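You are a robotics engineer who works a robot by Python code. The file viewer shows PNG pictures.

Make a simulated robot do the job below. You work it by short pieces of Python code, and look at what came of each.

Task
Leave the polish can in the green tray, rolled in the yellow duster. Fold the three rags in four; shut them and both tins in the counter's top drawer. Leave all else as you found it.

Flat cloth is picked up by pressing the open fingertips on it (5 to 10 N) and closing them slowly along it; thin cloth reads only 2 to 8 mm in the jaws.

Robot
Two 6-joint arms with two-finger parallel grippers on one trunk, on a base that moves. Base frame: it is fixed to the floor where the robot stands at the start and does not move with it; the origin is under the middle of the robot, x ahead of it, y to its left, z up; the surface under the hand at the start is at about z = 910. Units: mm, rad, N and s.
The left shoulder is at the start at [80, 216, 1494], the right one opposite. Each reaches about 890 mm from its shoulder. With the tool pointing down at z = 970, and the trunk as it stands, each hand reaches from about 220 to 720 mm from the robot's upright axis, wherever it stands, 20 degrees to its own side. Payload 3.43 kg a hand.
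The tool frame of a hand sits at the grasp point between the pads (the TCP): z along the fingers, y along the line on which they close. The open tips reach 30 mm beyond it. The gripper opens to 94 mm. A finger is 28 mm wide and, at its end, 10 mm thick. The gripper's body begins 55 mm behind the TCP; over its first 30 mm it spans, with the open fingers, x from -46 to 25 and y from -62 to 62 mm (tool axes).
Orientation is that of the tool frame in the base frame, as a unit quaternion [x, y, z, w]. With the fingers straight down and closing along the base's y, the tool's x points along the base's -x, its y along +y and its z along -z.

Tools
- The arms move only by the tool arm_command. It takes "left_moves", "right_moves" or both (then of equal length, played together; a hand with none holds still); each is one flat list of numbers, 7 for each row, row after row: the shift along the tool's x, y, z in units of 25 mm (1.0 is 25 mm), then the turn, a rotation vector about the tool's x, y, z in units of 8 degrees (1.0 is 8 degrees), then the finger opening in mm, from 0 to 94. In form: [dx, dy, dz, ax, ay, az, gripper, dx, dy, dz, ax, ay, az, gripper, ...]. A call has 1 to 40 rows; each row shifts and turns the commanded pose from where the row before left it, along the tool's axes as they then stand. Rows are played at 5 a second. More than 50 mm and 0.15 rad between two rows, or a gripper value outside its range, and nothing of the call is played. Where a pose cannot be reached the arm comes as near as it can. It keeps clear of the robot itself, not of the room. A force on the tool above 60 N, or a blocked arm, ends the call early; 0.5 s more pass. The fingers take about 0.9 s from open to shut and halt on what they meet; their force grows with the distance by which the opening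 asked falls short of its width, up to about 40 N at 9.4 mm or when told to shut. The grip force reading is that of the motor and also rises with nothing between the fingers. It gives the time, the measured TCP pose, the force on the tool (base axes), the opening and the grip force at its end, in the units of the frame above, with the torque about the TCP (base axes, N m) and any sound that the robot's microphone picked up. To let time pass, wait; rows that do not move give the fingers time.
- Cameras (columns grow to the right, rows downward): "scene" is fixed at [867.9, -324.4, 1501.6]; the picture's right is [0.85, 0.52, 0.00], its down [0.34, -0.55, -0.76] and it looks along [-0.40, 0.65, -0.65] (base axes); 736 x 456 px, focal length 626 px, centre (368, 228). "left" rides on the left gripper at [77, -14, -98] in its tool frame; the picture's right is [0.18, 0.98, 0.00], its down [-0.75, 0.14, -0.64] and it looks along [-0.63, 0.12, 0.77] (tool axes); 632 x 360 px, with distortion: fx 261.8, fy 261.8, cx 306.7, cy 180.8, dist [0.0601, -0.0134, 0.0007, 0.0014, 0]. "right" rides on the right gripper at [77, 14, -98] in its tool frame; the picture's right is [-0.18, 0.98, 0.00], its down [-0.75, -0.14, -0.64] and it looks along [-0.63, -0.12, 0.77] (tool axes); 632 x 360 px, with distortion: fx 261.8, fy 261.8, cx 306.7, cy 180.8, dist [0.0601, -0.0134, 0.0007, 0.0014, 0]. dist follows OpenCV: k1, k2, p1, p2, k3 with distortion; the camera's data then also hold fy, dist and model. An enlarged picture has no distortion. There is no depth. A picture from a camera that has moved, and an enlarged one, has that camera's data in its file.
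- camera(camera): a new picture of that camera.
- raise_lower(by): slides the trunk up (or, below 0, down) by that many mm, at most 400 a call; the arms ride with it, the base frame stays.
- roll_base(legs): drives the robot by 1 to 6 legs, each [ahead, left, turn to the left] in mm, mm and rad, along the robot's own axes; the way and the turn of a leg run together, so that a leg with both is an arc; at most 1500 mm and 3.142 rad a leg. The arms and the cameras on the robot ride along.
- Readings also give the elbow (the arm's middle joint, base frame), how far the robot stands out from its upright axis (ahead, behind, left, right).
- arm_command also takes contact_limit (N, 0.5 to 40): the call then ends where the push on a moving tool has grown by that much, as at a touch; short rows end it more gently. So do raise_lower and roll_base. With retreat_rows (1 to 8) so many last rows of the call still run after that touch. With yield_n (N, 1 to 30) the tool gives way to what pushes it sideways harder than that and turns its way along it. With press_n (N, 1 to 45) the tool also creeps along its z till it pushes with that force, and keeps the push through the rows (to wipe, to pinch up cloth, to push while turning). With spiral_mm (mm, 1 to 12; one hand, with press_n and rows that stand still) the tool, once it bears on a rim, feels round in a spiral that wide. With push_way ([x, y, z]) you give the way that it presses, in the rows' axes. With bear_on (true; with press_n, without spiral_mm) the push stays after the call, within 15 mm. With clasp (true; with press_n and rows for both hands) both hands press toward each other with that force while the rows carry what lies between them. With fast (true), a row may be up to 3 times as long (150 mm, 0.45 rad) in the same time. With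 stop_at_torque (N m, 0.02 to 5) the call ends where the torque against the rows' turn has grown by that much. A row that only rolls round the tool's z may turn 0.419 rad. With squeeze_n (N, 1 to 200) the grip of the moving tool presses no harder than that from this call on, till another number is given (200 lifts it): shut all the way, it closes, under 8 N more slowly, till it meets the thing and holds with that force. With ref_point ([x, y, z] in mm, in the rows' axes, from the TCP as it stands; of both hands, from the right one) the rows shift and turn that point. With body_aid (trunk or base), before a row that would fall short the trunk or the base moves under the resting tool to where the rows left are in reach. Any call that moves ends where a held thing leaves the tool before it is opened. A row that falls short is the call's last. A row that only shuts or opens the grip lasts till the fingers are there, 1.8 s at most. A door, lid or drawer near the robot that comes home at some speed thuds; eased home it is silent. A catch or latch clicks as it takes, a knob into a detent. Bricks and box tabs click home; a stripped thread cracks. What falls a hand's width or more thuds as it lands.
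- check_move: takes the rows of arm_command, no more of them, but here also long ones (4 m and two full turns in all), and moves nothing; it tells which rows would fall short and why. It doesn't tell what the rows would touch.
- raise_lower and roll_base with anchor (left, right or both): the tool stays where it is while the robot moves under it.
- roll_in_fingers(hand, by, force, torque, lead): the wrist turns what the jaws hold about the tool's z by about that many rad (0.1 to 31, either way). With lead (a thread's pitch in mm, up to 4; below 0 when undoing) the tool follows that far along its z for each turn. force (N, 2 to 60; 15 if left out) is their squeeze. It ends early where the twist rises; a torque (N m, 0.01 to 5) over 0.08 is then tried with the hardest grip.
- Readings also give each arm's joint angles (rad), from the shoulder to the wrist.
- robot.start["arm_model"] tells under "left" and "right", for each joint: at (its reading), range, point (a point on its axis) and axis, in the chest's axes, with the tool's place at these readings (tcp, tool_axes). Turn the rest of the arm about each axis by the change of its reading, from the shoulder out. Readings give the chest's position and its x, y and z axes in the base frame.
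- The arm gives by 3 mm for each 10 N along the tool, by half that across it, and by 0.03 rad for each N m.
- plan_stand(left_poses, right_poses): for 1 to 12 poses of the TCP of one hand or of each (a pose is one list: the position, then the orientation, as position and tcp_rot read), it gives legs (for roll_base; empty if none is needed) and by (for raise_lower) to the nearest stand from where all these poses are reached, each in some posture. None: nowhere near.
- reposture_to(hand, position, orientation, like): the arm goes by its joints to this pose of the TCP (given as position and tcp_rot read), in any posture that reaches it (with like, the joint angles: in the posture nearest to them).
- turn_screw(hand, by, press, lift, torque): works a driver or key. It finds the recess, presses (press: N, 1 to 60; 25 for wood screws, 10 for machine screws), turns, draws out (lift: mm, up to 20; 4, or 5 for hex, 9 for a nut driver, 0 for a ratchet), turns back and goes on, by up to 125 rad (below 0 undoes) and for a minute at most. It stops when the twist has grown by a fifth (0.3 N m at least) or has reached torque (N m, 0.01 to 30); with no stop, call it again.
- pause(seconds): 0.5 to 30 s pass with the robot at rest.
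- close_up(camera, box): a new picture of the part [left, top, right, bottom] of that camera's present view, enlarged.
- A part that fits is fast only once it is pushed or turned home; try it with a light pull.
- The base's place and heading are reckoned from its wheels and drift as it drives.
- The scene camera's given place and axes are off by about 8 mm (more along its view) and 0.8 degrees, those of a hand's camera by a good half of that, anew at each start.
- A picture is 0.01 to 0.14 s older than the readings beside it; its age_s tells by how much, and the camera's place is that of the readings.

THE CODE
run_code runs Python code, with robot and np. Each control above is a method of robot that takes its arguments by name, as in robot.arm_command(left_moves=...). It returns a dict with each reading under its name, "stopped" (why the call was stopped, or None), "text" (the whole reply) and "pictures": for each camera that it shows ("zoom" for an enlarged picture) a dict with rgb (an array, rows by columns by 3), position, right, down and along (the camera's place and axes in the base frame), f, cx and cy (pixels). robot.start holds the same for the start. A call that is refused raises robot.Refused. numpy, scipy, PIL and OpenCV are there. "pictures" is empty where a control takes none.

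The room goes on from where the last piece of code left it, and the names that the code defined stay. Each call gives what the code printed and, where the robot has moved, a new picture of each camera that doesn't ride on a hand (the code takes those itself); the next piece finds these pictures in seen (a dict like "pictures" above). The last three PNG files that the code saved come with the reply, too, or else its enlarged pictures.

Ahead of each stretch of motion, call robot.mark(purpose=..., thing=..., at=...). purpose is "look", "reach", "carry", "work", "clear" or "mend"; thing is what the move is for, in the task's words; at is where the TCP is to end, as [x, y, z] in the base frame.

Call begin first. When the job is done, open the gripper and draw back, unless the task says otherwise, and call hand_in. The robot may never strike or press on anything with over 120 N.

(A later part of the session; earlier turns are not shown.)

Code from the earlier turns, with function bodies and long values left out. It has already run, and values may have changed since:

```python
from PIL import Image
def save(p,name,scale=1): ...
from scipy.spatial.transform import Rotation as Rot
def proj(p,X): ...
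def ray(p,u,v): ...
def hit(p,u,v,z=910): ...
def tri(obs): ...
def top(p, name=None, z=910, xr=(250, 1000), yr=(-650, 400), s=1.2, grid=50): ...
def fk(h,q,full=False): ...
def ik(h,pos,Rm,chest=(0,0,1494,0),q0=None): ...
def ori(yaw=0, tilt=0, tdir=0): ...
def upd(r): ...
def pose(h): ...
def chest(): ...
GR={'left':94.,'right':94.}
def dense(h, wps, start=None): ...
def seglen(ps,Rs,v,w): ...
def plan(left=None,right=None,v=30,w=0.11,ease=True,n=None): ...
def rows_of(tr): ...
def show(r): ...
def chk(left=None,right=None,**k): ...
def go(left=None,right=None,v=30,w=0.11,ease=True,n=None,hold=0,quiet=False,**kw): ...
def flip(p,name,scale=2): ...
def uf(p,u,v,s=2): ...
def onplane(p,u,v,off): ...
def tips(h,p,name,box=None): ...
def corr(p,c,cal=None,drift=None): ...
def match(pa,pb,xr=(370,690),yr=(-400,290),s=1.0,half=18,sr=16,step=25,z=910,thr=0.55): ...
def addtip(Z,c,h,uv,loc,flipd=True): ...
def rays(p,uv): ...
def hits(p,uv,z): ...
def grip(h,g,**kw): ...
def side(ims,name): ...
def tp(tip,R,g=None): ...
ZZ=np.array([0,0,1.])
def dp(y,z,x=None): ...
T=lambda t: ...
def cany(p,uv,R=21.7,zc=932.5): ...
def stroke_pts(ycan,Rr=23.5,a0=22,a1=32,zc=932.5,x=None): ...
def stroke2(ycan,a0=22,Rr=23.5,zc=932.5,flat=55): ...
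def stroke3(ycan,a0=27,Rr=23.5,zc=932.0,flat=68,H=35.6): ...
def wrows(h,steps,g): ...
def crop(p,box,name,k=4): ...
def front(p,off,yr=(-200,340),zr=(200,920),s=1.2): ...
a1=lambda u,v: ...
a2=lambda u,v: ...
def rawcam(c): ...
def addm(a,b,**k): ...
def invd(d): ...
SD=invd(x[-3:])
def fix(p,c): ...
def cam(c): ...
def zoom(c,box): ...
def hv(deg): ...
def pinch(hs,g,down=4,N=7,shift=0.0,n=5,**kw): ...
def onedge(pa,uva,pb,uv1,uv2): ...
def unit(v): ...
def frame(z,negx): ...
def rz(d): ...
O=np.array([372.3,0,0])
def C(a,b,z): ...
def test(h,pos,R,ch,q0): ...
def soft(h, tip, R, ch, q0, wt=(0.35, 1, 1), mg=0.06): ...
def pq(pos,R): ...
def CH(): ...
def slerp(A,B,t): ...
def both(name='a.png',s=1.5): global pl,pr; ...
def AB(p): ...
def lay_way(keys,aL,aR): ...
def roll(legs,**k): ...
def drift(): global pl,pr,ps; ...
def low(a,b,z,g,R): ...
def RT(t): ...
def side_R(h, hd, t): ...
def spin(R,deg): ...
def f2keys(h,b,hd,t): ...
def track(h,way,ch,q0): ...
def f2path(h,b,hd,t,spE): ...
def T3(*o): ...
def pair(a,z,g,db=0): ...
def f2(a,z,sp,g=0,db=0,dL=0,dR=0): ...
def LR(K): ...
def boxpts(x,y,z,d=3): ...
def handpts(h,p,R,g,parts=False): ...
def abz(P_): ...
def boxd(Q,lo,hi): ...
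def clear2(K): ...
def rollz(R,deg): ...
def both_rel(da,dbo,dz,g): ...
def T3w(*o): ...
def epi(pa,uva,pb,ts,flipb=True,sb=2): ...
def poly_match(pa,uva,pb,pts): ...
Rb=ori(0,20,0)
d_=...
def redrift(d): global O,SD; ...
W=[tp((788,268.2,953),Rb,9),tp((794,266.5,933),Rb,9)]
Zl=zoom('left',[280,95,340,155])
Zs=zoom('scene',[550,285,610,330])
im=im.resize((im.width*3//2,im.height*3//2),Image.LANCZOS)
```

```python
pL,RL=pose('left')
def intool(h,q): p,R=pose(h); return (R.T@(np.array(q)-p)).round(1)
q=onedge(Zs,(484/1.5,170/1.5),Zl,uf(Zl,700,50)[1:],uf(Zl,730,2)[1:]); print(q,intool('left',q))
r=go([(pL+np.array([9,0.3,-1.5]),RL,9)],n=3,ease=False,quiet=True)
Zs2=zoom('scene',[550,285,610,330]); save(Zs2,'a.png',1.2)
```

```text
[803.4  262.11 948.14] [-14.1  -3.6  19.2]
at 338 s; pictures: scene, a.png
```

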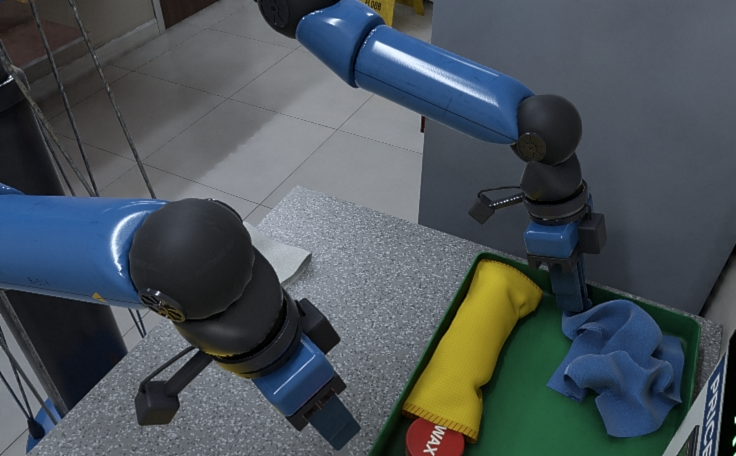

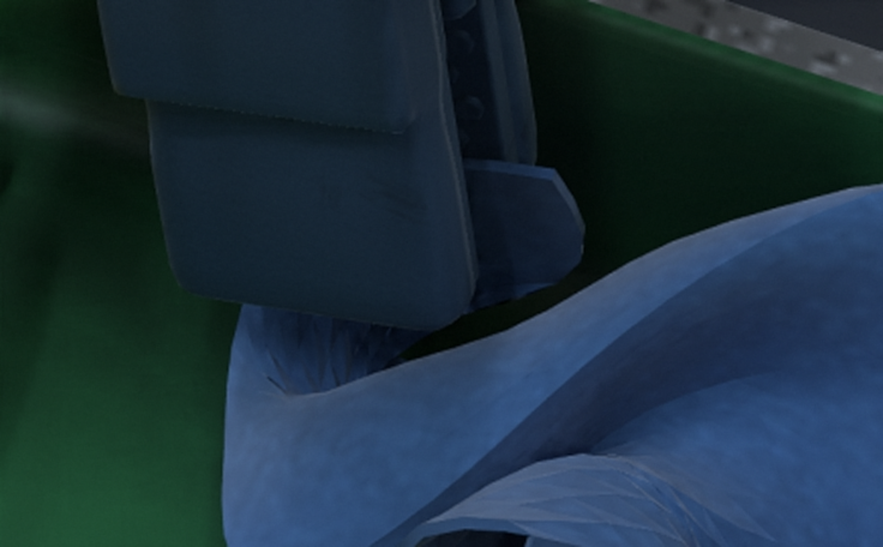

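```python
r=grip('left',0)
Zl=zoom('left',[250,70,370,170]); im=Image.fromarray((255*(Zl['rgb'][::-1,::-1]/255.)**0.6).astype(np.uint8)).resize((1264,714),Image.LANCZOS); im.save('a.png')
```

```text
t 343.0 stopped: None chest [90.9, 50.5, 1503.7]
  left [793.4, 265.5, 960.3] z [0.34, 0.01, -0.94] y [-0.0, 1.0, 0.01] F [-0.4, 0.3, 1.7] open 2.0 gf 18.3
  right [664.1, -68.8, 1038.4] z [0.22, 0.26, -0.94] y [-0.93, 0.36, -0.12] F [-0.9, -0.9, -1.2] open 40.5 gf 0.1
   left_mean force [-0.29, 0.29, 1.62]
   right_mean force [-0.93, -0.91, -1.22]
   left joints allow a turn about the tool's z of [2.967, -2.967]
   stops so far 1
at 343 s; pictures: scene, a.png
```

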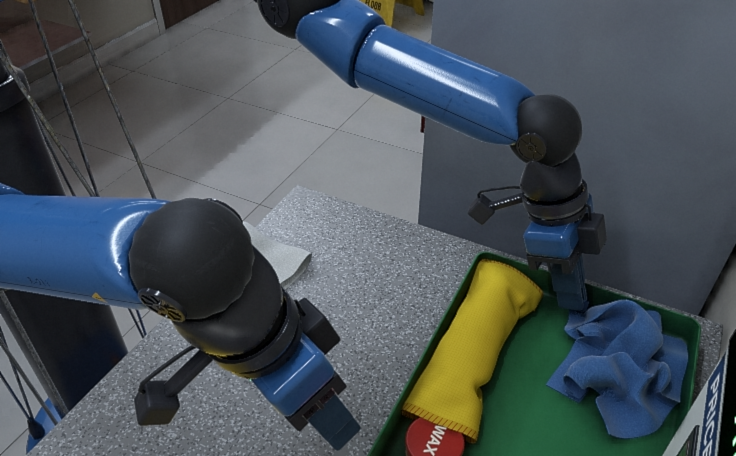

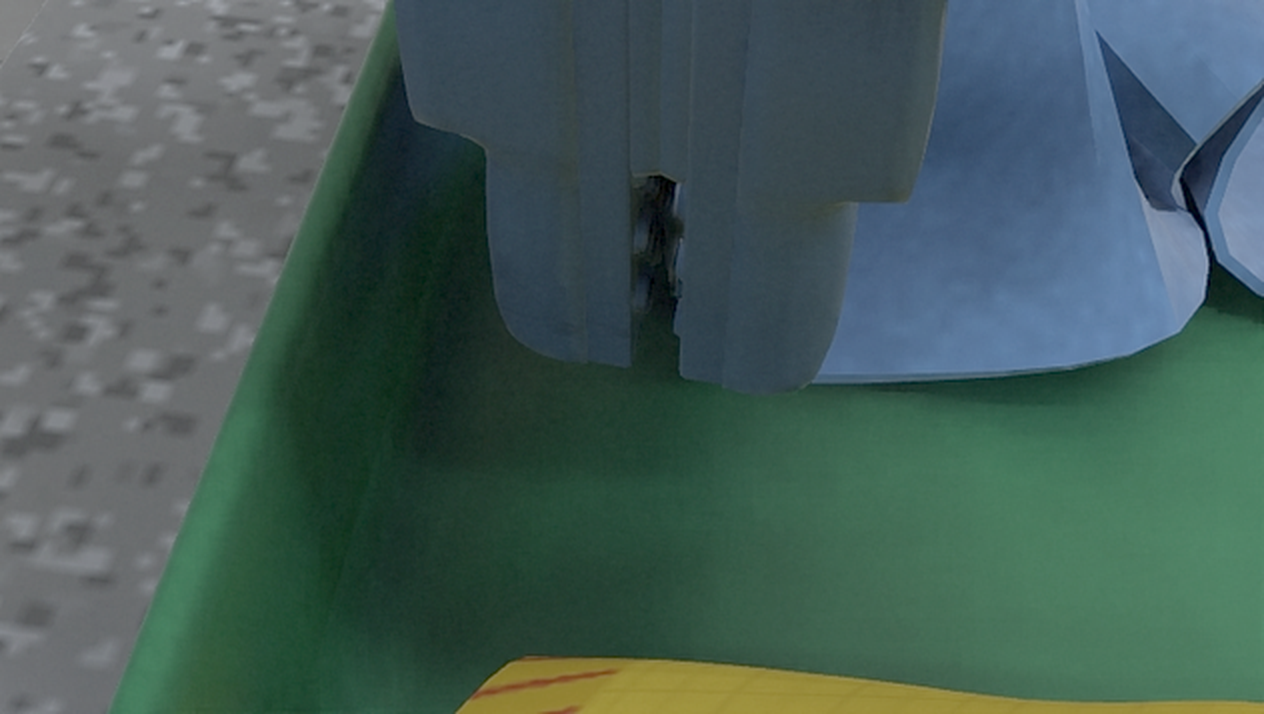

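```python
r=upd(robot.pause(seconds=0.6)); show(r)
Zs2=zoom('scene',[540,275,630,345]); im=Image.fromarray((255*(Zs2['rgb']/255.)**0.6).astype(np.uint8)); im=im.resize((im.width*3//2,im.height*3//2),Image.LANCZOS); im.save('b.png')
```

```text
t 343.6 stopped: None chest [90.9, 50.5, 1503.7]
  left [793.4, 265.5, 960.3] z [0.34, 0.01, -0.94] y [-0.0, 1.0, 0.01] F [-0.3, 0.3, 1.7] open 2.0 gf 18.7
  right [664.1, -68.8, 1038.4] z [0.22, 0.26, -0.94] y [-0.93, 0.36, -0.12] F [-1.0, -1.0, -1.2] open 40.5 gf 0.1
   left_mean force [-0.35, 0.26, 1.69]
   right_mean force [-0.9, -0.91, -1.21]
   stops so far 1
at 344 s; pictures: scene, b.png
```

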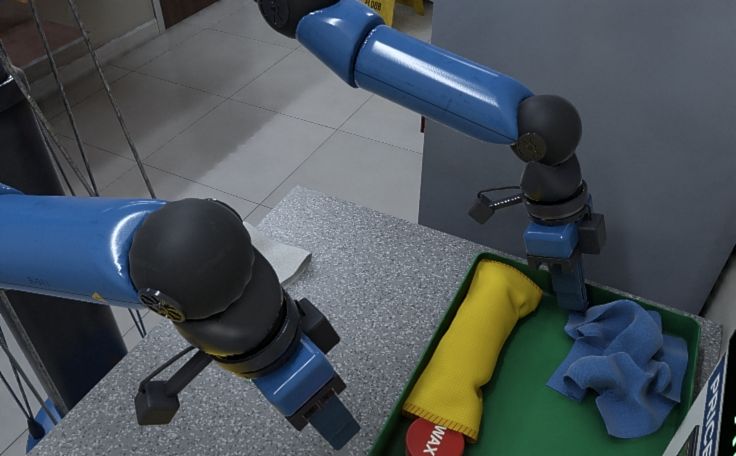

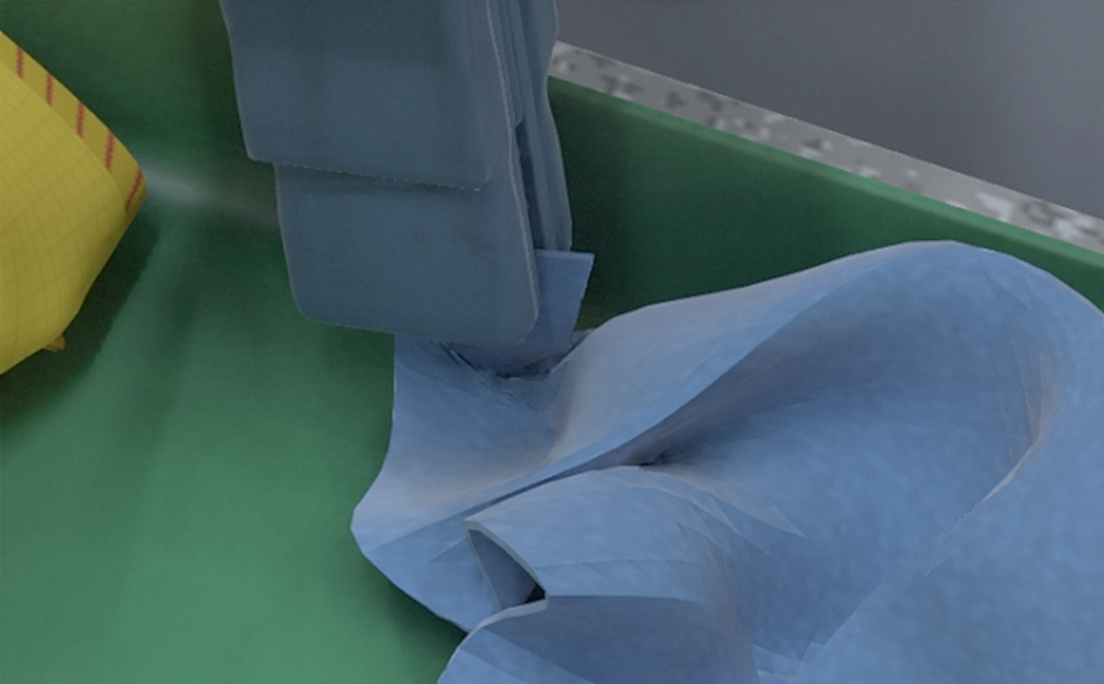

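```python
W=[tp((808,260,965),ori(0,20,0),0),tp((828,232,1060),ori(0,30,-3),0),tp((832,220,1170),ori(0,42,-5),0)]
r=chk(W)
robot.mark(purpose='carry',thing='blue rag',at=[float(x) for x in W[-1][0]])
r=go(W,v=20,w=0.06)
pl=cam('left'); flip(pl,'a.png',1)
```

```text
10 rows: every row is in reach
left miss [-0.8  0.2  0.2] ang 0.4
t 346.8 stopped: None chest [91.1, 50.6, 1503.7]
  left [811.2, 221.9, 1192.5] z [0.67, -0.06, -0.74] y [0.03, 1.0, -0.06] F [1.4, 0.9, -1.4] open 2.0 gf 18.3
  right [664.2, -68.7, 1038.3] z [0.22, 0.27, -0.94] y [-0.93, 0.36, -0.11] F [-0.9, -0.9, -1.2] open 40.5 gf 0.1
   left joints allow a turn about the tool's z of [2.967, -2.793]
   stops so far 1
at 347 s; pictures: scene, a.png
```

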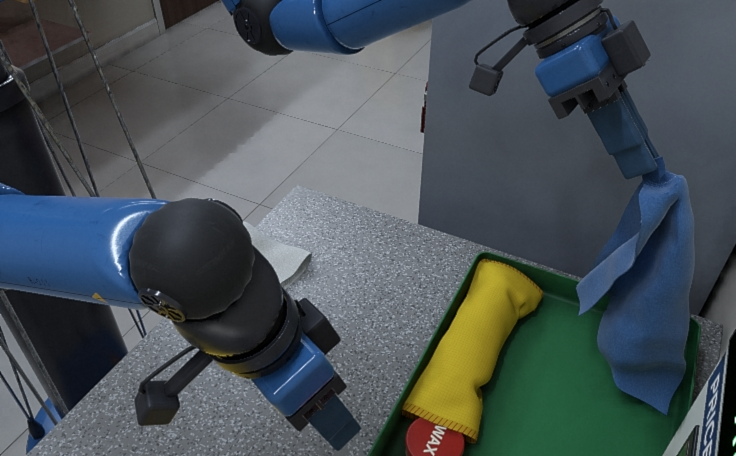

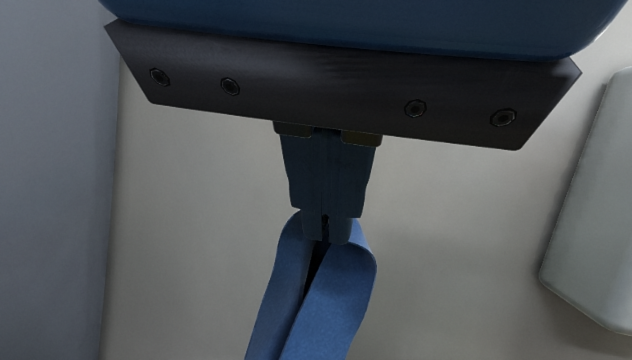

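```python
def aim(head,tilt,camup=True):
    z=np.sin(np.radians(tilt))*hv(head)-np.cos(np.radians(tilt))*ZZ
    return frame(z,-ZZ if camup else ZZ)
Lw=[tp((826,215,1270),ori(0,50,-5),0),tp((770,190,1310),ori(-5,55,-10),0),tp((640,110,1300),ori(-15,52,-20),0)]
pR,RR=pose('right')
Rw=[tp((620,-70,1040),slerp(RR,aim(40,66),0.35),42),tp((560,-55,1070),slerp(RR,aim(40,66),0.7),44),tp((505,-25,1085),aim(40,66),44)]
print(np.degrees(Rot.from_matrix(aim(40,66)@RR.T).magnitude()))
r=chk(Lw,Rw)
```

```text
154.41792494610183
27 rows: right hand would fall short: row 21, 22, 23, 24, 25, 26 (row 21: joint 6 at its end (1 is at the shoulder); short by 6.0 mm and 0.105 rad; another posture of the arm reaches the last pose; with body_aid the robot looks for a place from which the rows are in reach)
at 350 s; pictures: scene
```

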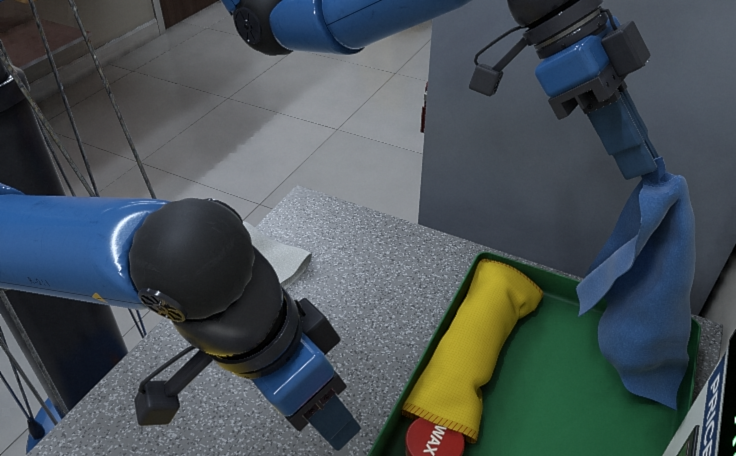

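```python
Ra=aim(35,70,False)
Rw=[tp((615,-85,1035),slerp(RR,Ra,0.35),42),tp((570,-70,1065),slerp(RR,Ra,0.7),44),tp((535,-40,1085),Ra,44)]
print(np.degrees(Rot.from_matrix(Ra@RR.T).magnitude()))
r=chk(Lw,Rw)
if 'every row' in r['text']:
    robot.mark(purpose='carry',thing='blue rag',at=[float(x) for x in Lw[-1][0]+np.array([-165,-110,0])])
    r=go(Lw,Rw,v=22,w=0.08,quiet=True); print(r['stopped'])
    r=roll([[-165,-110,0]])
    r=upd(robot.pause(seconds=5))
    d_=drift(); both()
```

```text
59.276262786650484
14 rows: every row is in reach
None
roll stopped: None
t 358.5 stopped: None chest [-76.3, -61.9, 1503.7]
  left [450.3, 7.5, 1317.4] z [0.74, -0.27, -0.61] y [0.29, 0.96, -0.07] F [0.4, 0.0, -0.1] open 2.0 gf 18.3
  right [344.5, -168.4, 1095.7] z [0.77, 0.54, -0.34] y [-0.58, 0.82, 0.0] F [0.6, -3.0, -1.8] open 43.5 gf 0.0
   left_mean force [0.31, 0.21, 0.24]
   right_mean force [1.99, -3.17, -1.43]
   stops so far 1
at 364 s; pictures: scene, a.png
```

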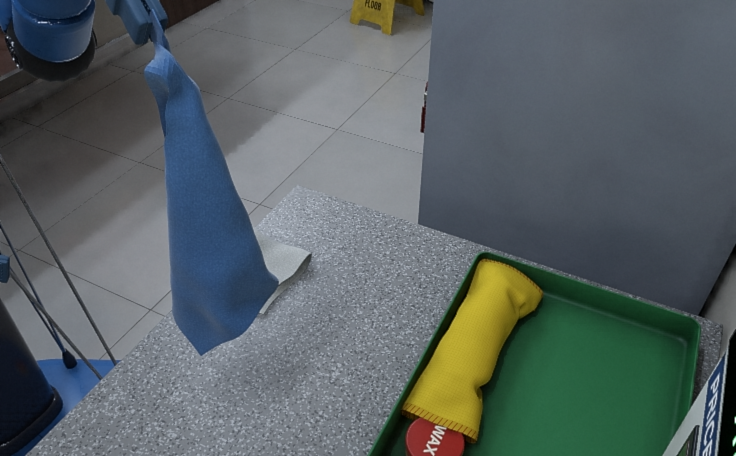

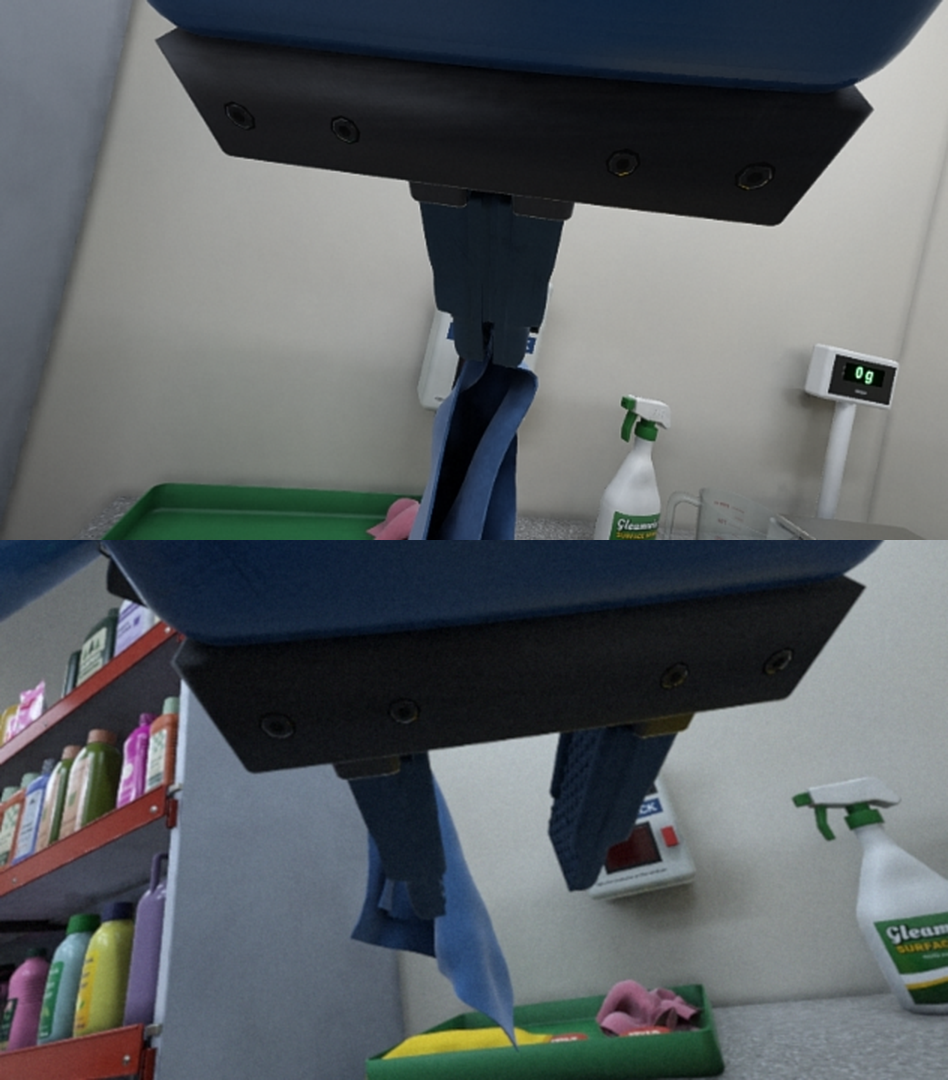

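```python
ims=[]
for k in range(3):
    Z=zoom('right',[270,10,420,220]); im=Image.fromarray(Z['rgb'][::-1,::-1]).crop((200,0,432,357)).resize((464,714),Image.LANCZOS); ims.append(im)
    if k<2: r=upd(robot.pause(seconds=1.5))
side(ims,'a.png')
Zl=zoom('left',[230,0,400,140]); flip(Zl,'b.png')
```

```text
at 367 s; pictures: scene, a.png, b.png
```

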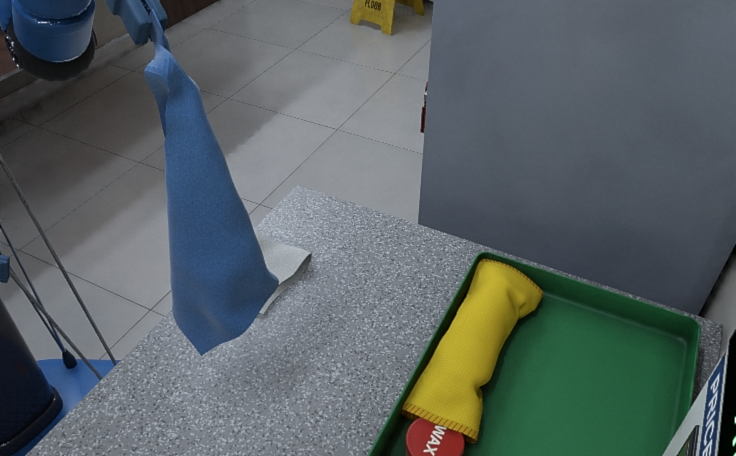

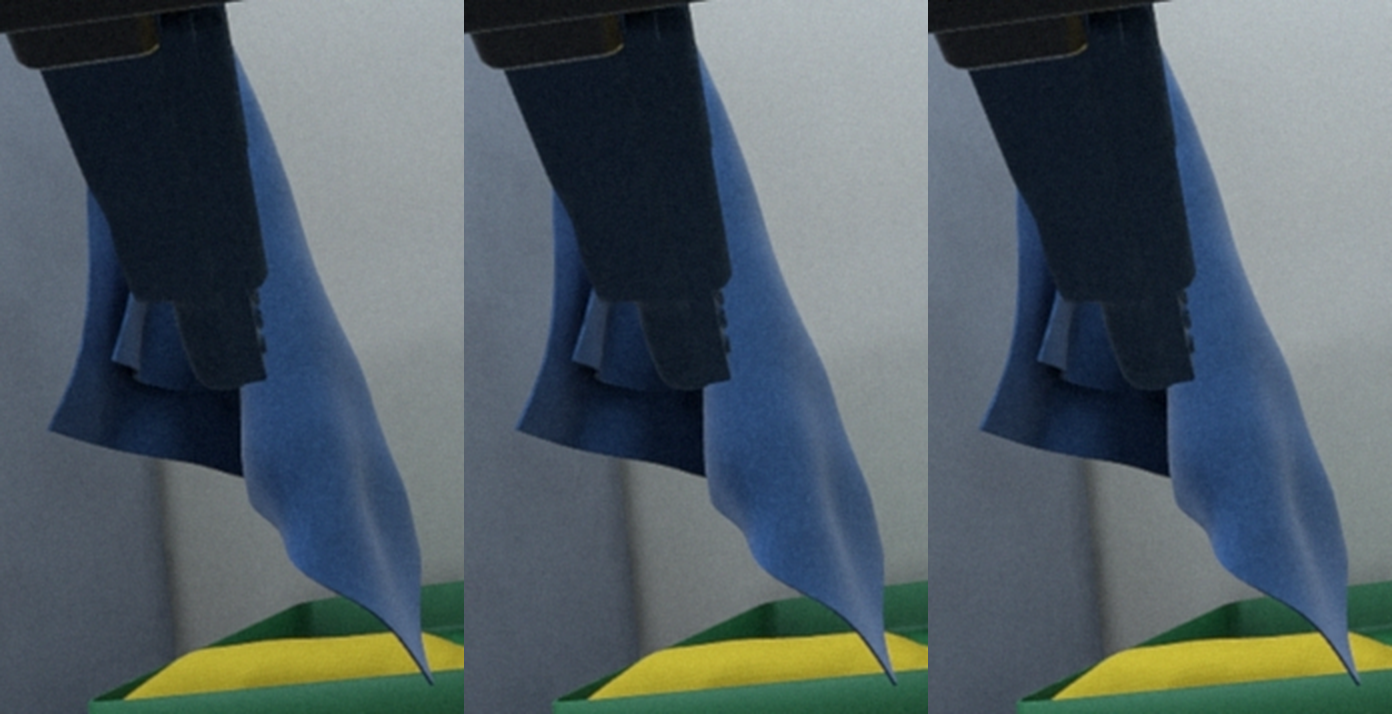

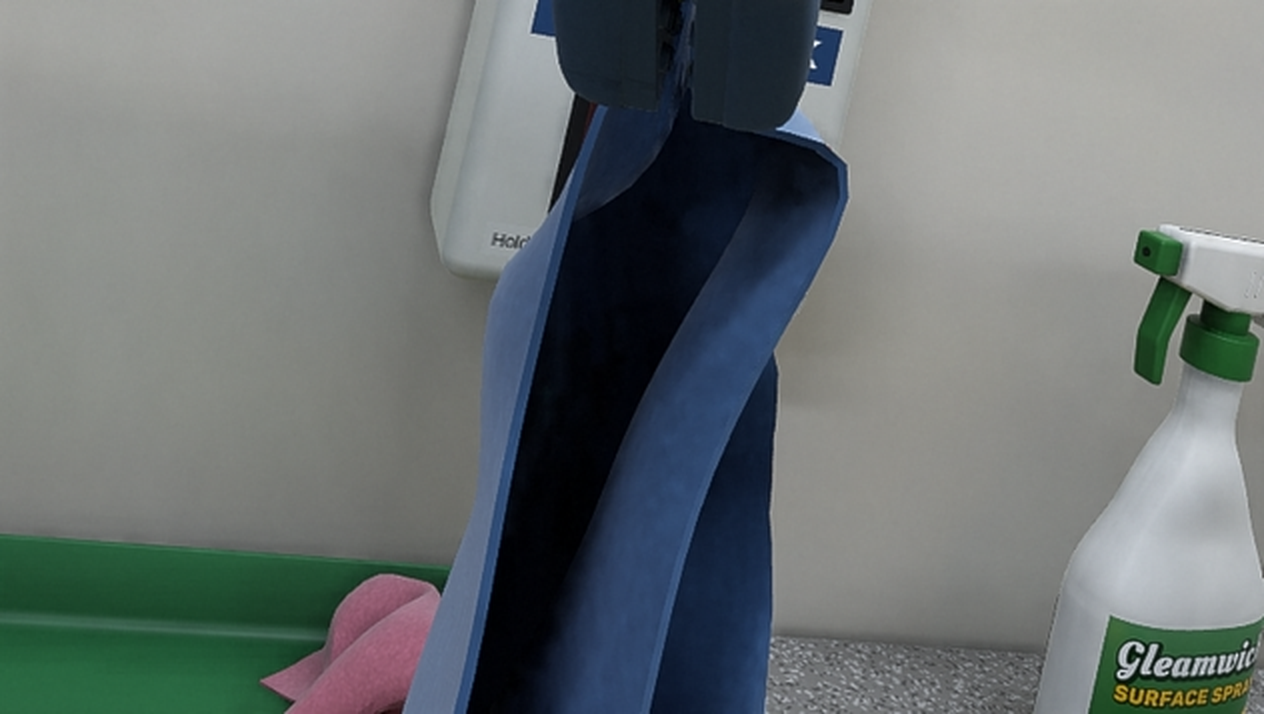

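```python
Zr=Z
def cr(u,v): return uf(Zr,u+400,v)
pL,RL=pose('left'); top_=pL+RL@np.array([-13,0,27.]); print('clamp',top_)
ps=cam('scene')
print('bottom',T3w(cr(432,685),(ps,201,355)))
for nm,uv in (('L',(50,430)),('M',(112,360)),('Lhem',(160,455)),('Lhem2',(240,476))):
    d=ray(Zr,*cr(*uv)[1:]); o=Zr['position']; print(nm)
    for t in range(220,361,20):
        q=o+d*t; print('  ',q.round(),'len %.0f'%np.linalg.norm(q-top_),((np.array(Zl['rgb'].shape[1::-1])-proj(Zl,q)[0])*2).round(),proj(ps,q)[0].round())
```

```text
clamp [ 477.96   -1.46 1311.21]
bottom ([509.1, -61.5, 989.8], [1.4, 1.4])
L
   [ 377.  -56. 1077.] len 261 [1205. 5532.] [ 92. 244.]
   [ 390.  -41. 1078.] len 252 [ 811. 4608.] [112. 239.]
   [ 403.  -26. 1080.] len 245 [ 516. 3915.] [132. 234.]
   [ 416.  -11. 1081.] len 238 [ 287. 3378.] [152. 229.]
   [ 429.    4. 1083.] len 234 [ 104. 2948.] [171. 224.]
   [ 442.   19. 1084.] len 231 [ -46. 2597.] [191. 219.]
   [ 455.   34. 1086.] len 229 [-170. 2305.] [210. 214.]
   [ 468.   49. 1087.] len 230 [-276. 2058.] [229. 209.]
M
   [ 387.  -67. 1090.] len 249 [1337. 4419.] [ 86. 244.]
   [ 400.  -53. 1092.] len 238 [ 995. 3696.] [106. 239.]
   [ 414.  -39. 1095.] len 229 [ 734. 3145.] [126. 234.]
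   [ 428.  -25. 1098.] len 221 [ 528. 2710.] [147. 229.]
   [ 442.  -11. 1100.] len 214 [ 362. 2359.] [167. 223.]
   [ 456.    4. 1103.] len 209 [ 225. 2070.] [186. 218.]
   [ 470.   18. 1106.] len 207 [ 110. 1827.] [206. 213.]
   [ 484.   32. 1108.] len 206 [  12. 1620.] [226. 208.]
Lhem
   [ 394.  -72. 1067.] len 267 [1246. 4373.] [ 93. 266.]
   [ 408.  -58. 1068.] len 259 [ 939. 3716.] [114. 263.]
   [ 423.  -44. 1069.] len 252 [ 703. 3211.] [135. 259.]
   [ 437.  -31. 1069.] len 247 [ 515. 2810.] [155. 256.]
   [ 452.  -17. 1070.] len 243 [ 363. 2484.] [175. 253.]
   [ 466.   -3. 1071.] len 241 [ 236. 2214.] [195. 250.]
   [ 481.   11. 1071.] len 240 [ 130. 1987.] [215. 246.]
   [ 495.   24. 1072.] len 241 [  39. 1792.] [235. 243.]
Lhem2
   [ 405.  -84. 1060.] len 275 [1291. 3875.] [ 93. 283.]
   [ 420.  -72. 1060.] len 267 [1023. 3329.] [114. 282.]
   [ 436.  -59. 1060.] len 262 [ 815. 2903.] [135. 280.]
   [ 451.  -47. 1060.] len 257 [ 647. 2562.] [156. 278.]
   [ 467.  -34. 1060.] len 254 [ 510. 2282.] [176. 276.]
   [ 483.  -21. 1060.] len 253 [ 396. 2049.] [197. 274.]
   [ 498.   -9. 1060.] len 253 [ 299. 1851.] [217. 272.]
   [ 514.    4. 1059.] len 254 [ 216. 1682.] [237. 271.]
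at 367 s; pictures: none, as the robot has not moved
```

```python
Zr0=Zr; cL0=cr(50,430); cM0=cr(112,360)
Rc=aim(8,78,False)
W=[tp((372,-60,1092),slerp(Ra,Rc,0.6),30),tp((385,0,1100),Rc,22)]
r=chk(right=W+[tp((450,10,1090),Rc,22)])
if 'every row' in r['text']:
    robot.mark(purpose='reach',thing='blue rag, second corner',at=[450,10,1090])
    r=go(right=W,v=22)
    Zr=zoom('right',[200,0,400,200]); flip(Zr,'a.png')
```

```text
10 rows: every row is in reach
right miss [-0.6 -0.5 -0. ] ang 0.4
t 369.2 stopped: None chest [-76.7, -62.5, 1503.6]
  left [449.9, 7.0, 1317.6] z [0.74, -0.27, -0.61] y [0.28, 0.96, -0.07] F [0.6, 0.2, -0.2] open 2.0 gf 18.3
  right [355.3, -4.6, 1106.2] z [0.97, 0.14, -0.2] y [-0.14, 0.99, -0.0] F [3.6, -3.1, -0.4] open 21.4 gf 0.0
   right joints allow a turn about the tool's z of [1.745, -4.189]
   stops so far 1
at 369 s; pictures: scene, a.png
```

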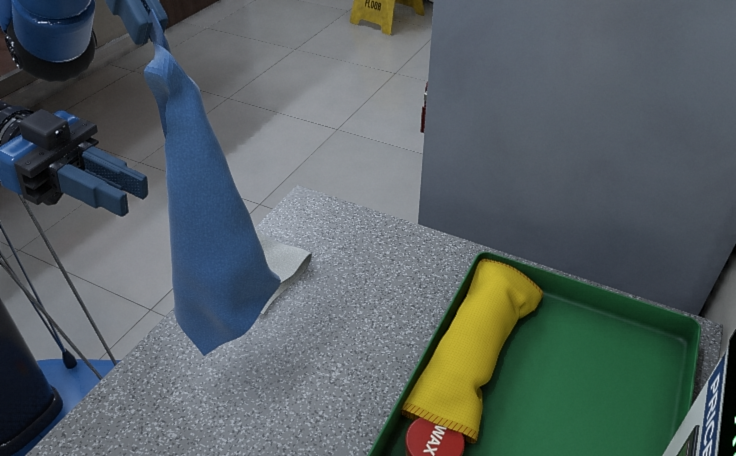

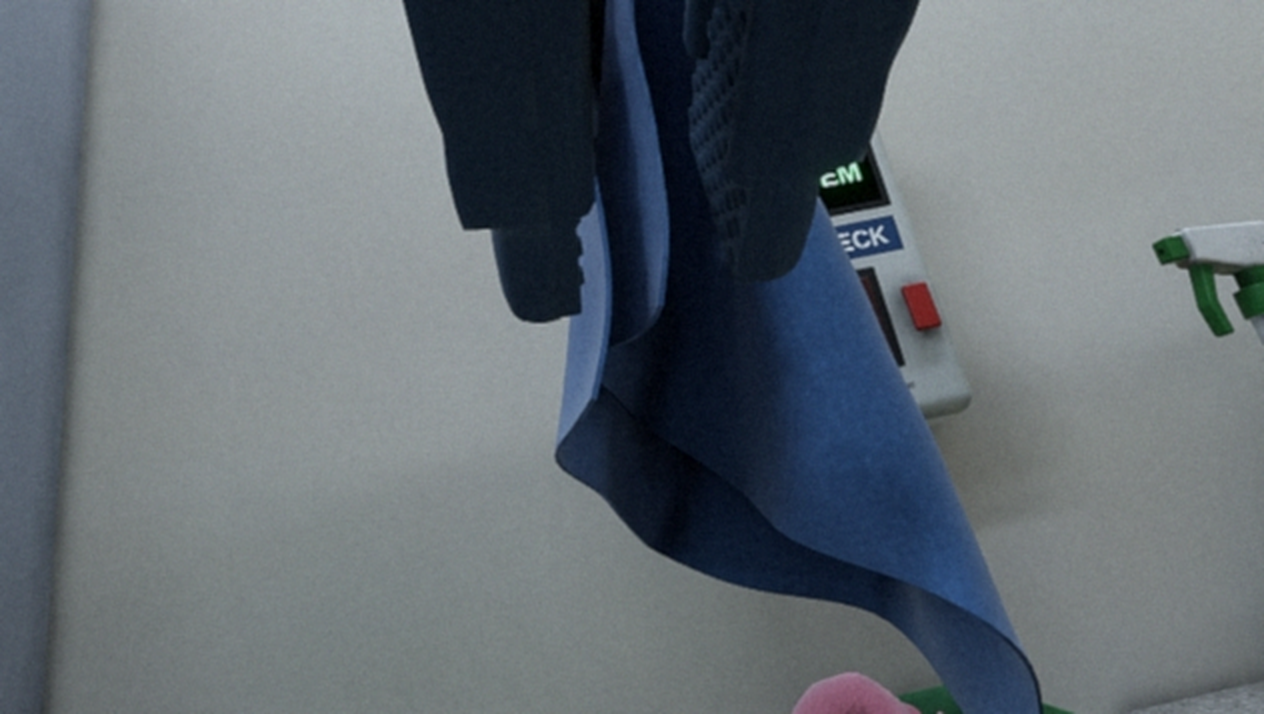

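```python
r=upd(robot.pause(seconds=2)); Zr=zoom('right',[200,0,400,200]); flip(Zr,'a.png')
for nm,a,b in (('L',cL0,(597,398)),('M',cM0,(664,305))):
    q=tri([a,uf(Zr,*b)]); print(nm,q,intool('right',q[0]),np.linalg.norm(q[0]-top_))
hem=[cr(*uv)[1:] for uv in [(50,430),(100,443),(160,455),(240,476)]]
for uv in [(580,420),(558,455),(600,495)]: print(uv,poly_match(Zr,uf(Zr,*uv)[1:],Zr0,hem))
```

```text
L (array([ 439.7 ,   16.49, 1083.65]), [0.4964737071289218, 0.4964737071291149]) [ 4.2  8.8 89.2] 231.460324431205
M (array([ 451.88,   -0.64, 1101.72]), [0.4800894289503464, 0.4800894289503806]) [-15.3 -10.   94.9] 211.11679047268873
(580, 420) [[455.0, 22.3, 1081.7]]
(558, 455) [[479.0, 31.6, 1078.2]]
(600, 495) [[506.6, 26.3, 1069.5]]
at 371 s; pictures: scene, a.png
```

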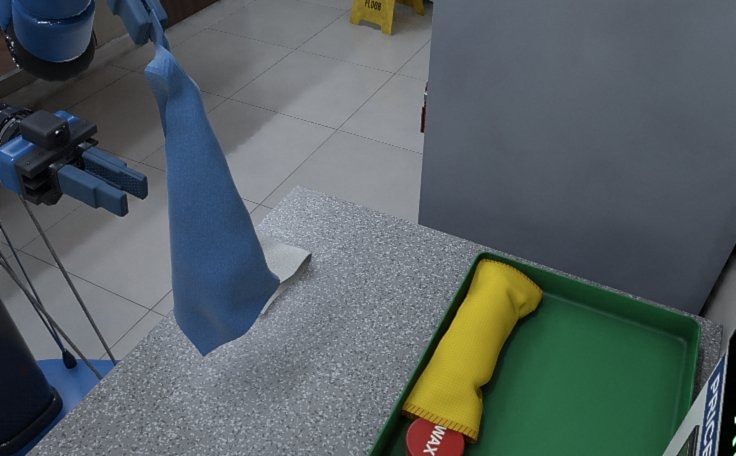

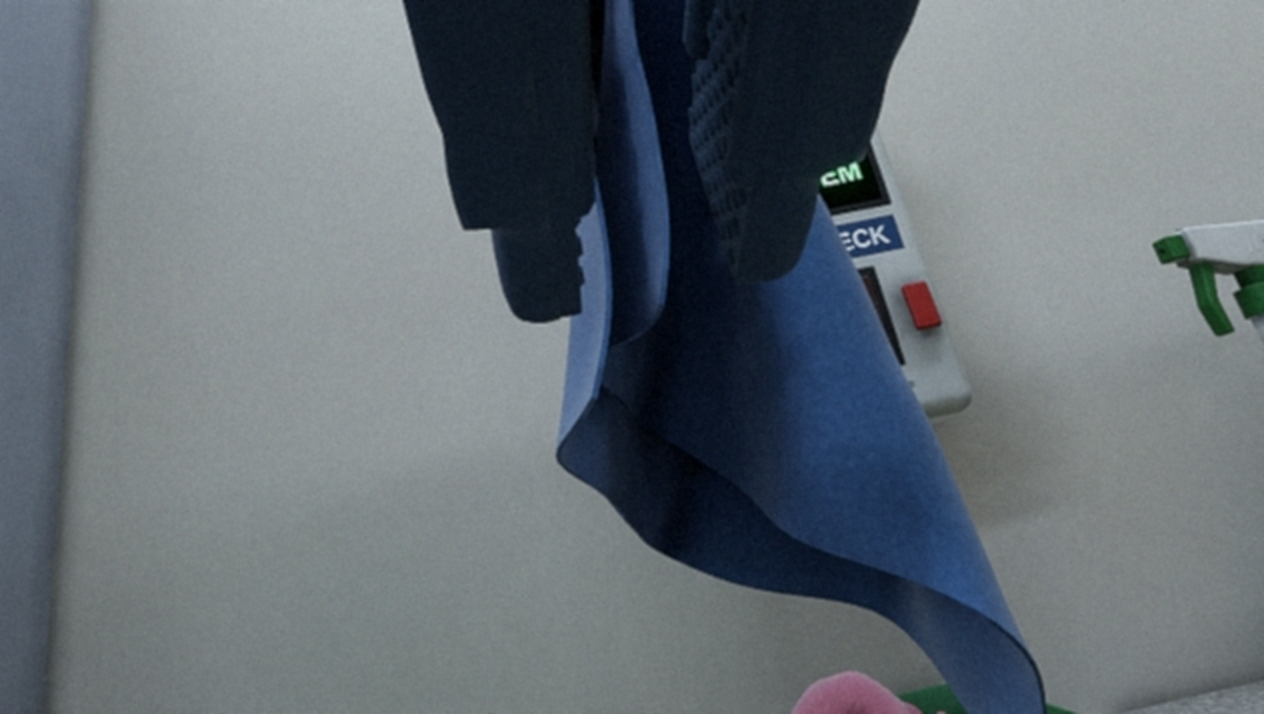

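```python
cL=np.array([439.7,16.5,1083.6]); Rc=aim(20,80,False)
def rel_tip(c,R,x,y,z): return c+R@np.array([x,y,z])
W=[tp(rel_tip(cL,Rc,-8,1.5,-22),Rc,15),tp(rel_tip(cL,Rc,-8,1.5,19),Rc,15)]
r=chk(right=W)
if 'every row' in r['text']:
    r=go(right=W,v=9)
    Zr=zoom('right',[240,50,380,170]); im=Image.fromarray((255*(Zr['rgb'][::-1,::-1]/255.)**0.6).astype(np.uint8)).resize((1264,714),Image.LANCZOS); im.save('a.png')
```

```text
5 rows: every row is in reach
right miss [ 0.9 -0.1 -0.3] ang 0.6
t 373.7 stopped: None chest [-76.4, -62.0, 1503.6]
  left [450.1, 7.4, 1317.5] z [0.74, -0.27, -0.61] y [0.29, 0.96, -0.07] F [0.7, 0.4, -0.1] open 2.0 gf 18.4
  right [431.2, 14.6, 1093.1] z [0.93, 0.33, -0.18] y [-0.34, 0.94, 0.0] F [-0.4, -3.0, -1.2] open 14.5 gf 0.0
   right joints allow a turn about the tool's z of [1.92, -4.014]
   stops so far 1
at 374 s; pictures: scene, a.png
```

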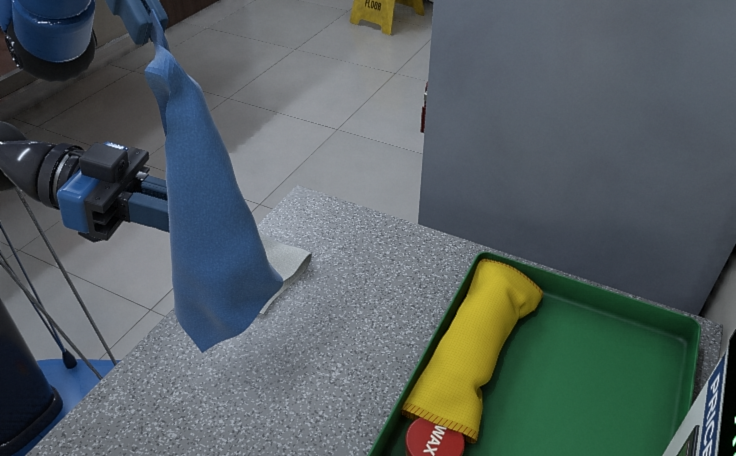

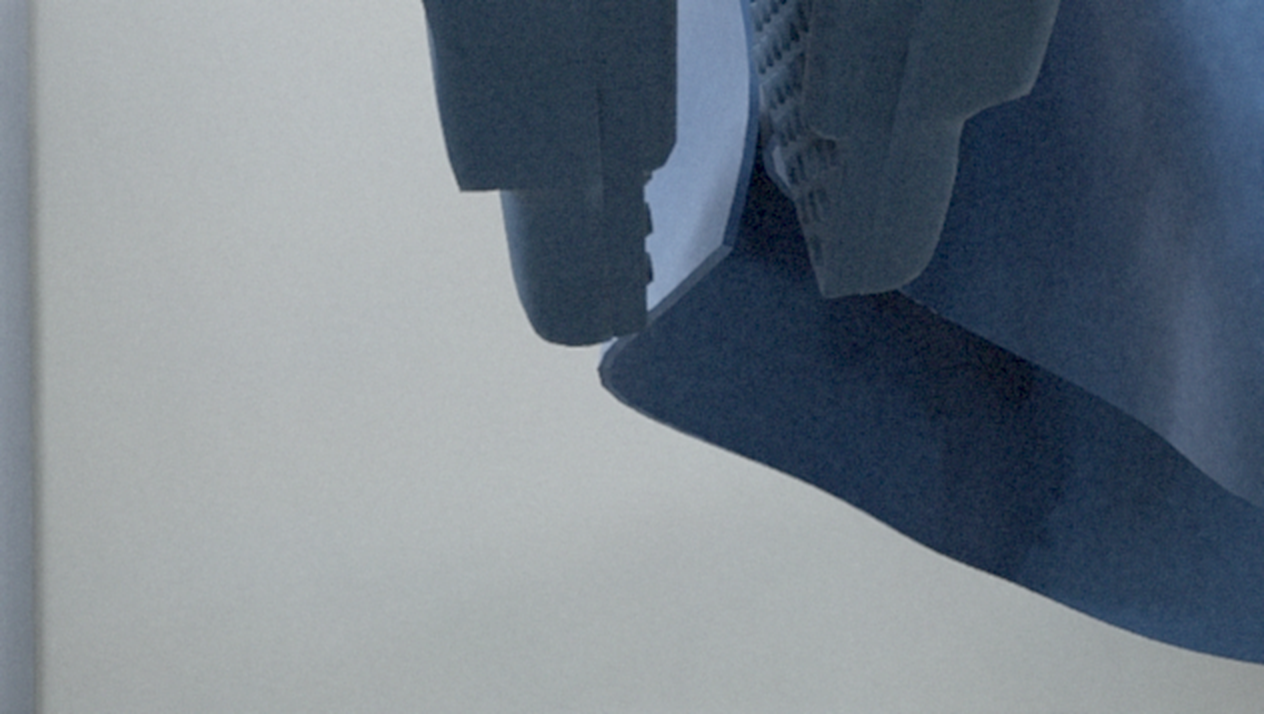

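```python
q=hit(*uf(Zr,728,250),1083.8); t=intool('right',q); print(q,t)
pR,RR=pose('right')
dz=float(np.clip(t[2]-13,0,8)); print(dz)
rows=[0,0,dz/25,0,0,0,15.,0,0,0,0,0,0,0.,0,0,0,0,0,0,0.] if dz>2 else [0,0,0,0,0,0,0.]
r=upd(robot.arm_command(right_moves=rows)); GR['right']=0.; r=upd(robot.pause(seconds=0.5)); show(r)
Zr=zoom('right',[240,50,380,170]); im=Image.fromarray((255*(Zr['rgb'][::-1,::-1]/255.)**0.6).astype(np.uint8)).resize((1264,714),Image.LANCZOS); im.save('a.png')
```

```text
[ 468.57   25.8  1083.8 ] [ 2.1 -2.1 40. ]
8.0
t 375.8 stopped: None chest [-76.6, -62.2, 1503.6]
  left [449.9, 7.3, 1317.5] z [0.74, -0.27, -0.61] y [0.28, 0.96, -0.07] F [0.8, 0.8, 0.0] open 2.0 gf 18.5
  right [437.9, 17.5, 1091.7] z [0.93, 0.33, -0.18] y [-0.34, 0.94, 0.0] F [0.9, -3.0, -0.4] open 0.0 gf 27.3
   left_mean force [0.81, 0.78, 0.02]
   right_mean force [0.99, -2.99, -0.3]
   stops so far 1
at 376 s; pictures: scene, a.png
```

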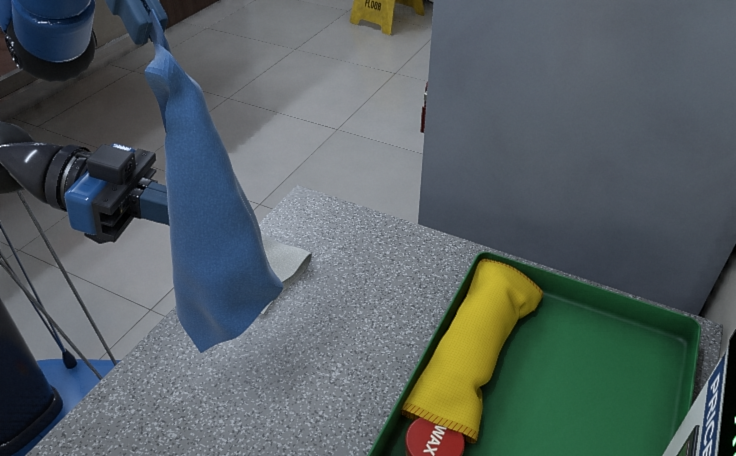

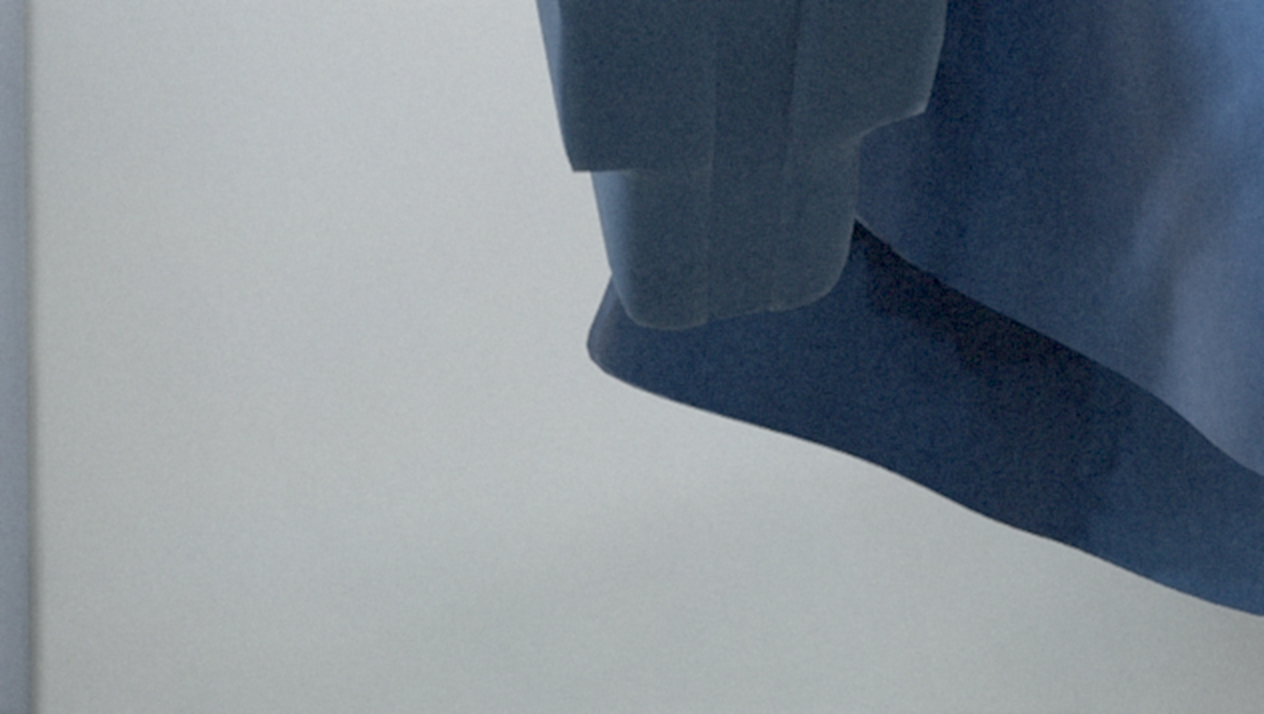

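```python
pR,RR=pose('right')
robot.mark(purpose='mend',thing='blue rag, second corner',at=[float(x) for x in pR-40*RR[:,2]])
r=go(right=[(pR-12*RR[:,2],RR,20),(pR-45*RR[:,2]+6*RR[:,1]+ZZ*0,RR,30)],v=12,quiet=True)
r=upd(robot.pause(seconds=4)); show(r)
Zr=zoom('right',[220,20,400,190]); im=Image.fromarray((255*(Zr['rgb'][::-1,::-1]/255.)**0.6).astype(np.uint8)).resize((1264,714),Image.LANCZOS); im.save('a.png')
Zl=zoom('left',[230,0,400,140]); flip(Zl,'b.png')
```

```text
t 381.4 stopped: None chest [-76.5, -62.1, 1503.6]
  left [450.0, 7.3, 1317.5] z [0.74, -0.27, -0.61] y [0.28, 0.96, -0.07] F [0.7, 0.8, 0.0] open 2.0 gf 18.7
  right [394.4, 8.0, 1099.5] z [0.93, 0.33, -0.18] y [-0.34, 0.94, 0.01] F [2.3, -3.3, -1.4] open 29.1 gf 0.1
   left_mean force [0.78, 0.8, 0.04]
   right_mean force [2.32, -3.29, -1.46]
   stops so far 1
at 381 s; pictures: scene, a.png, b.png
```

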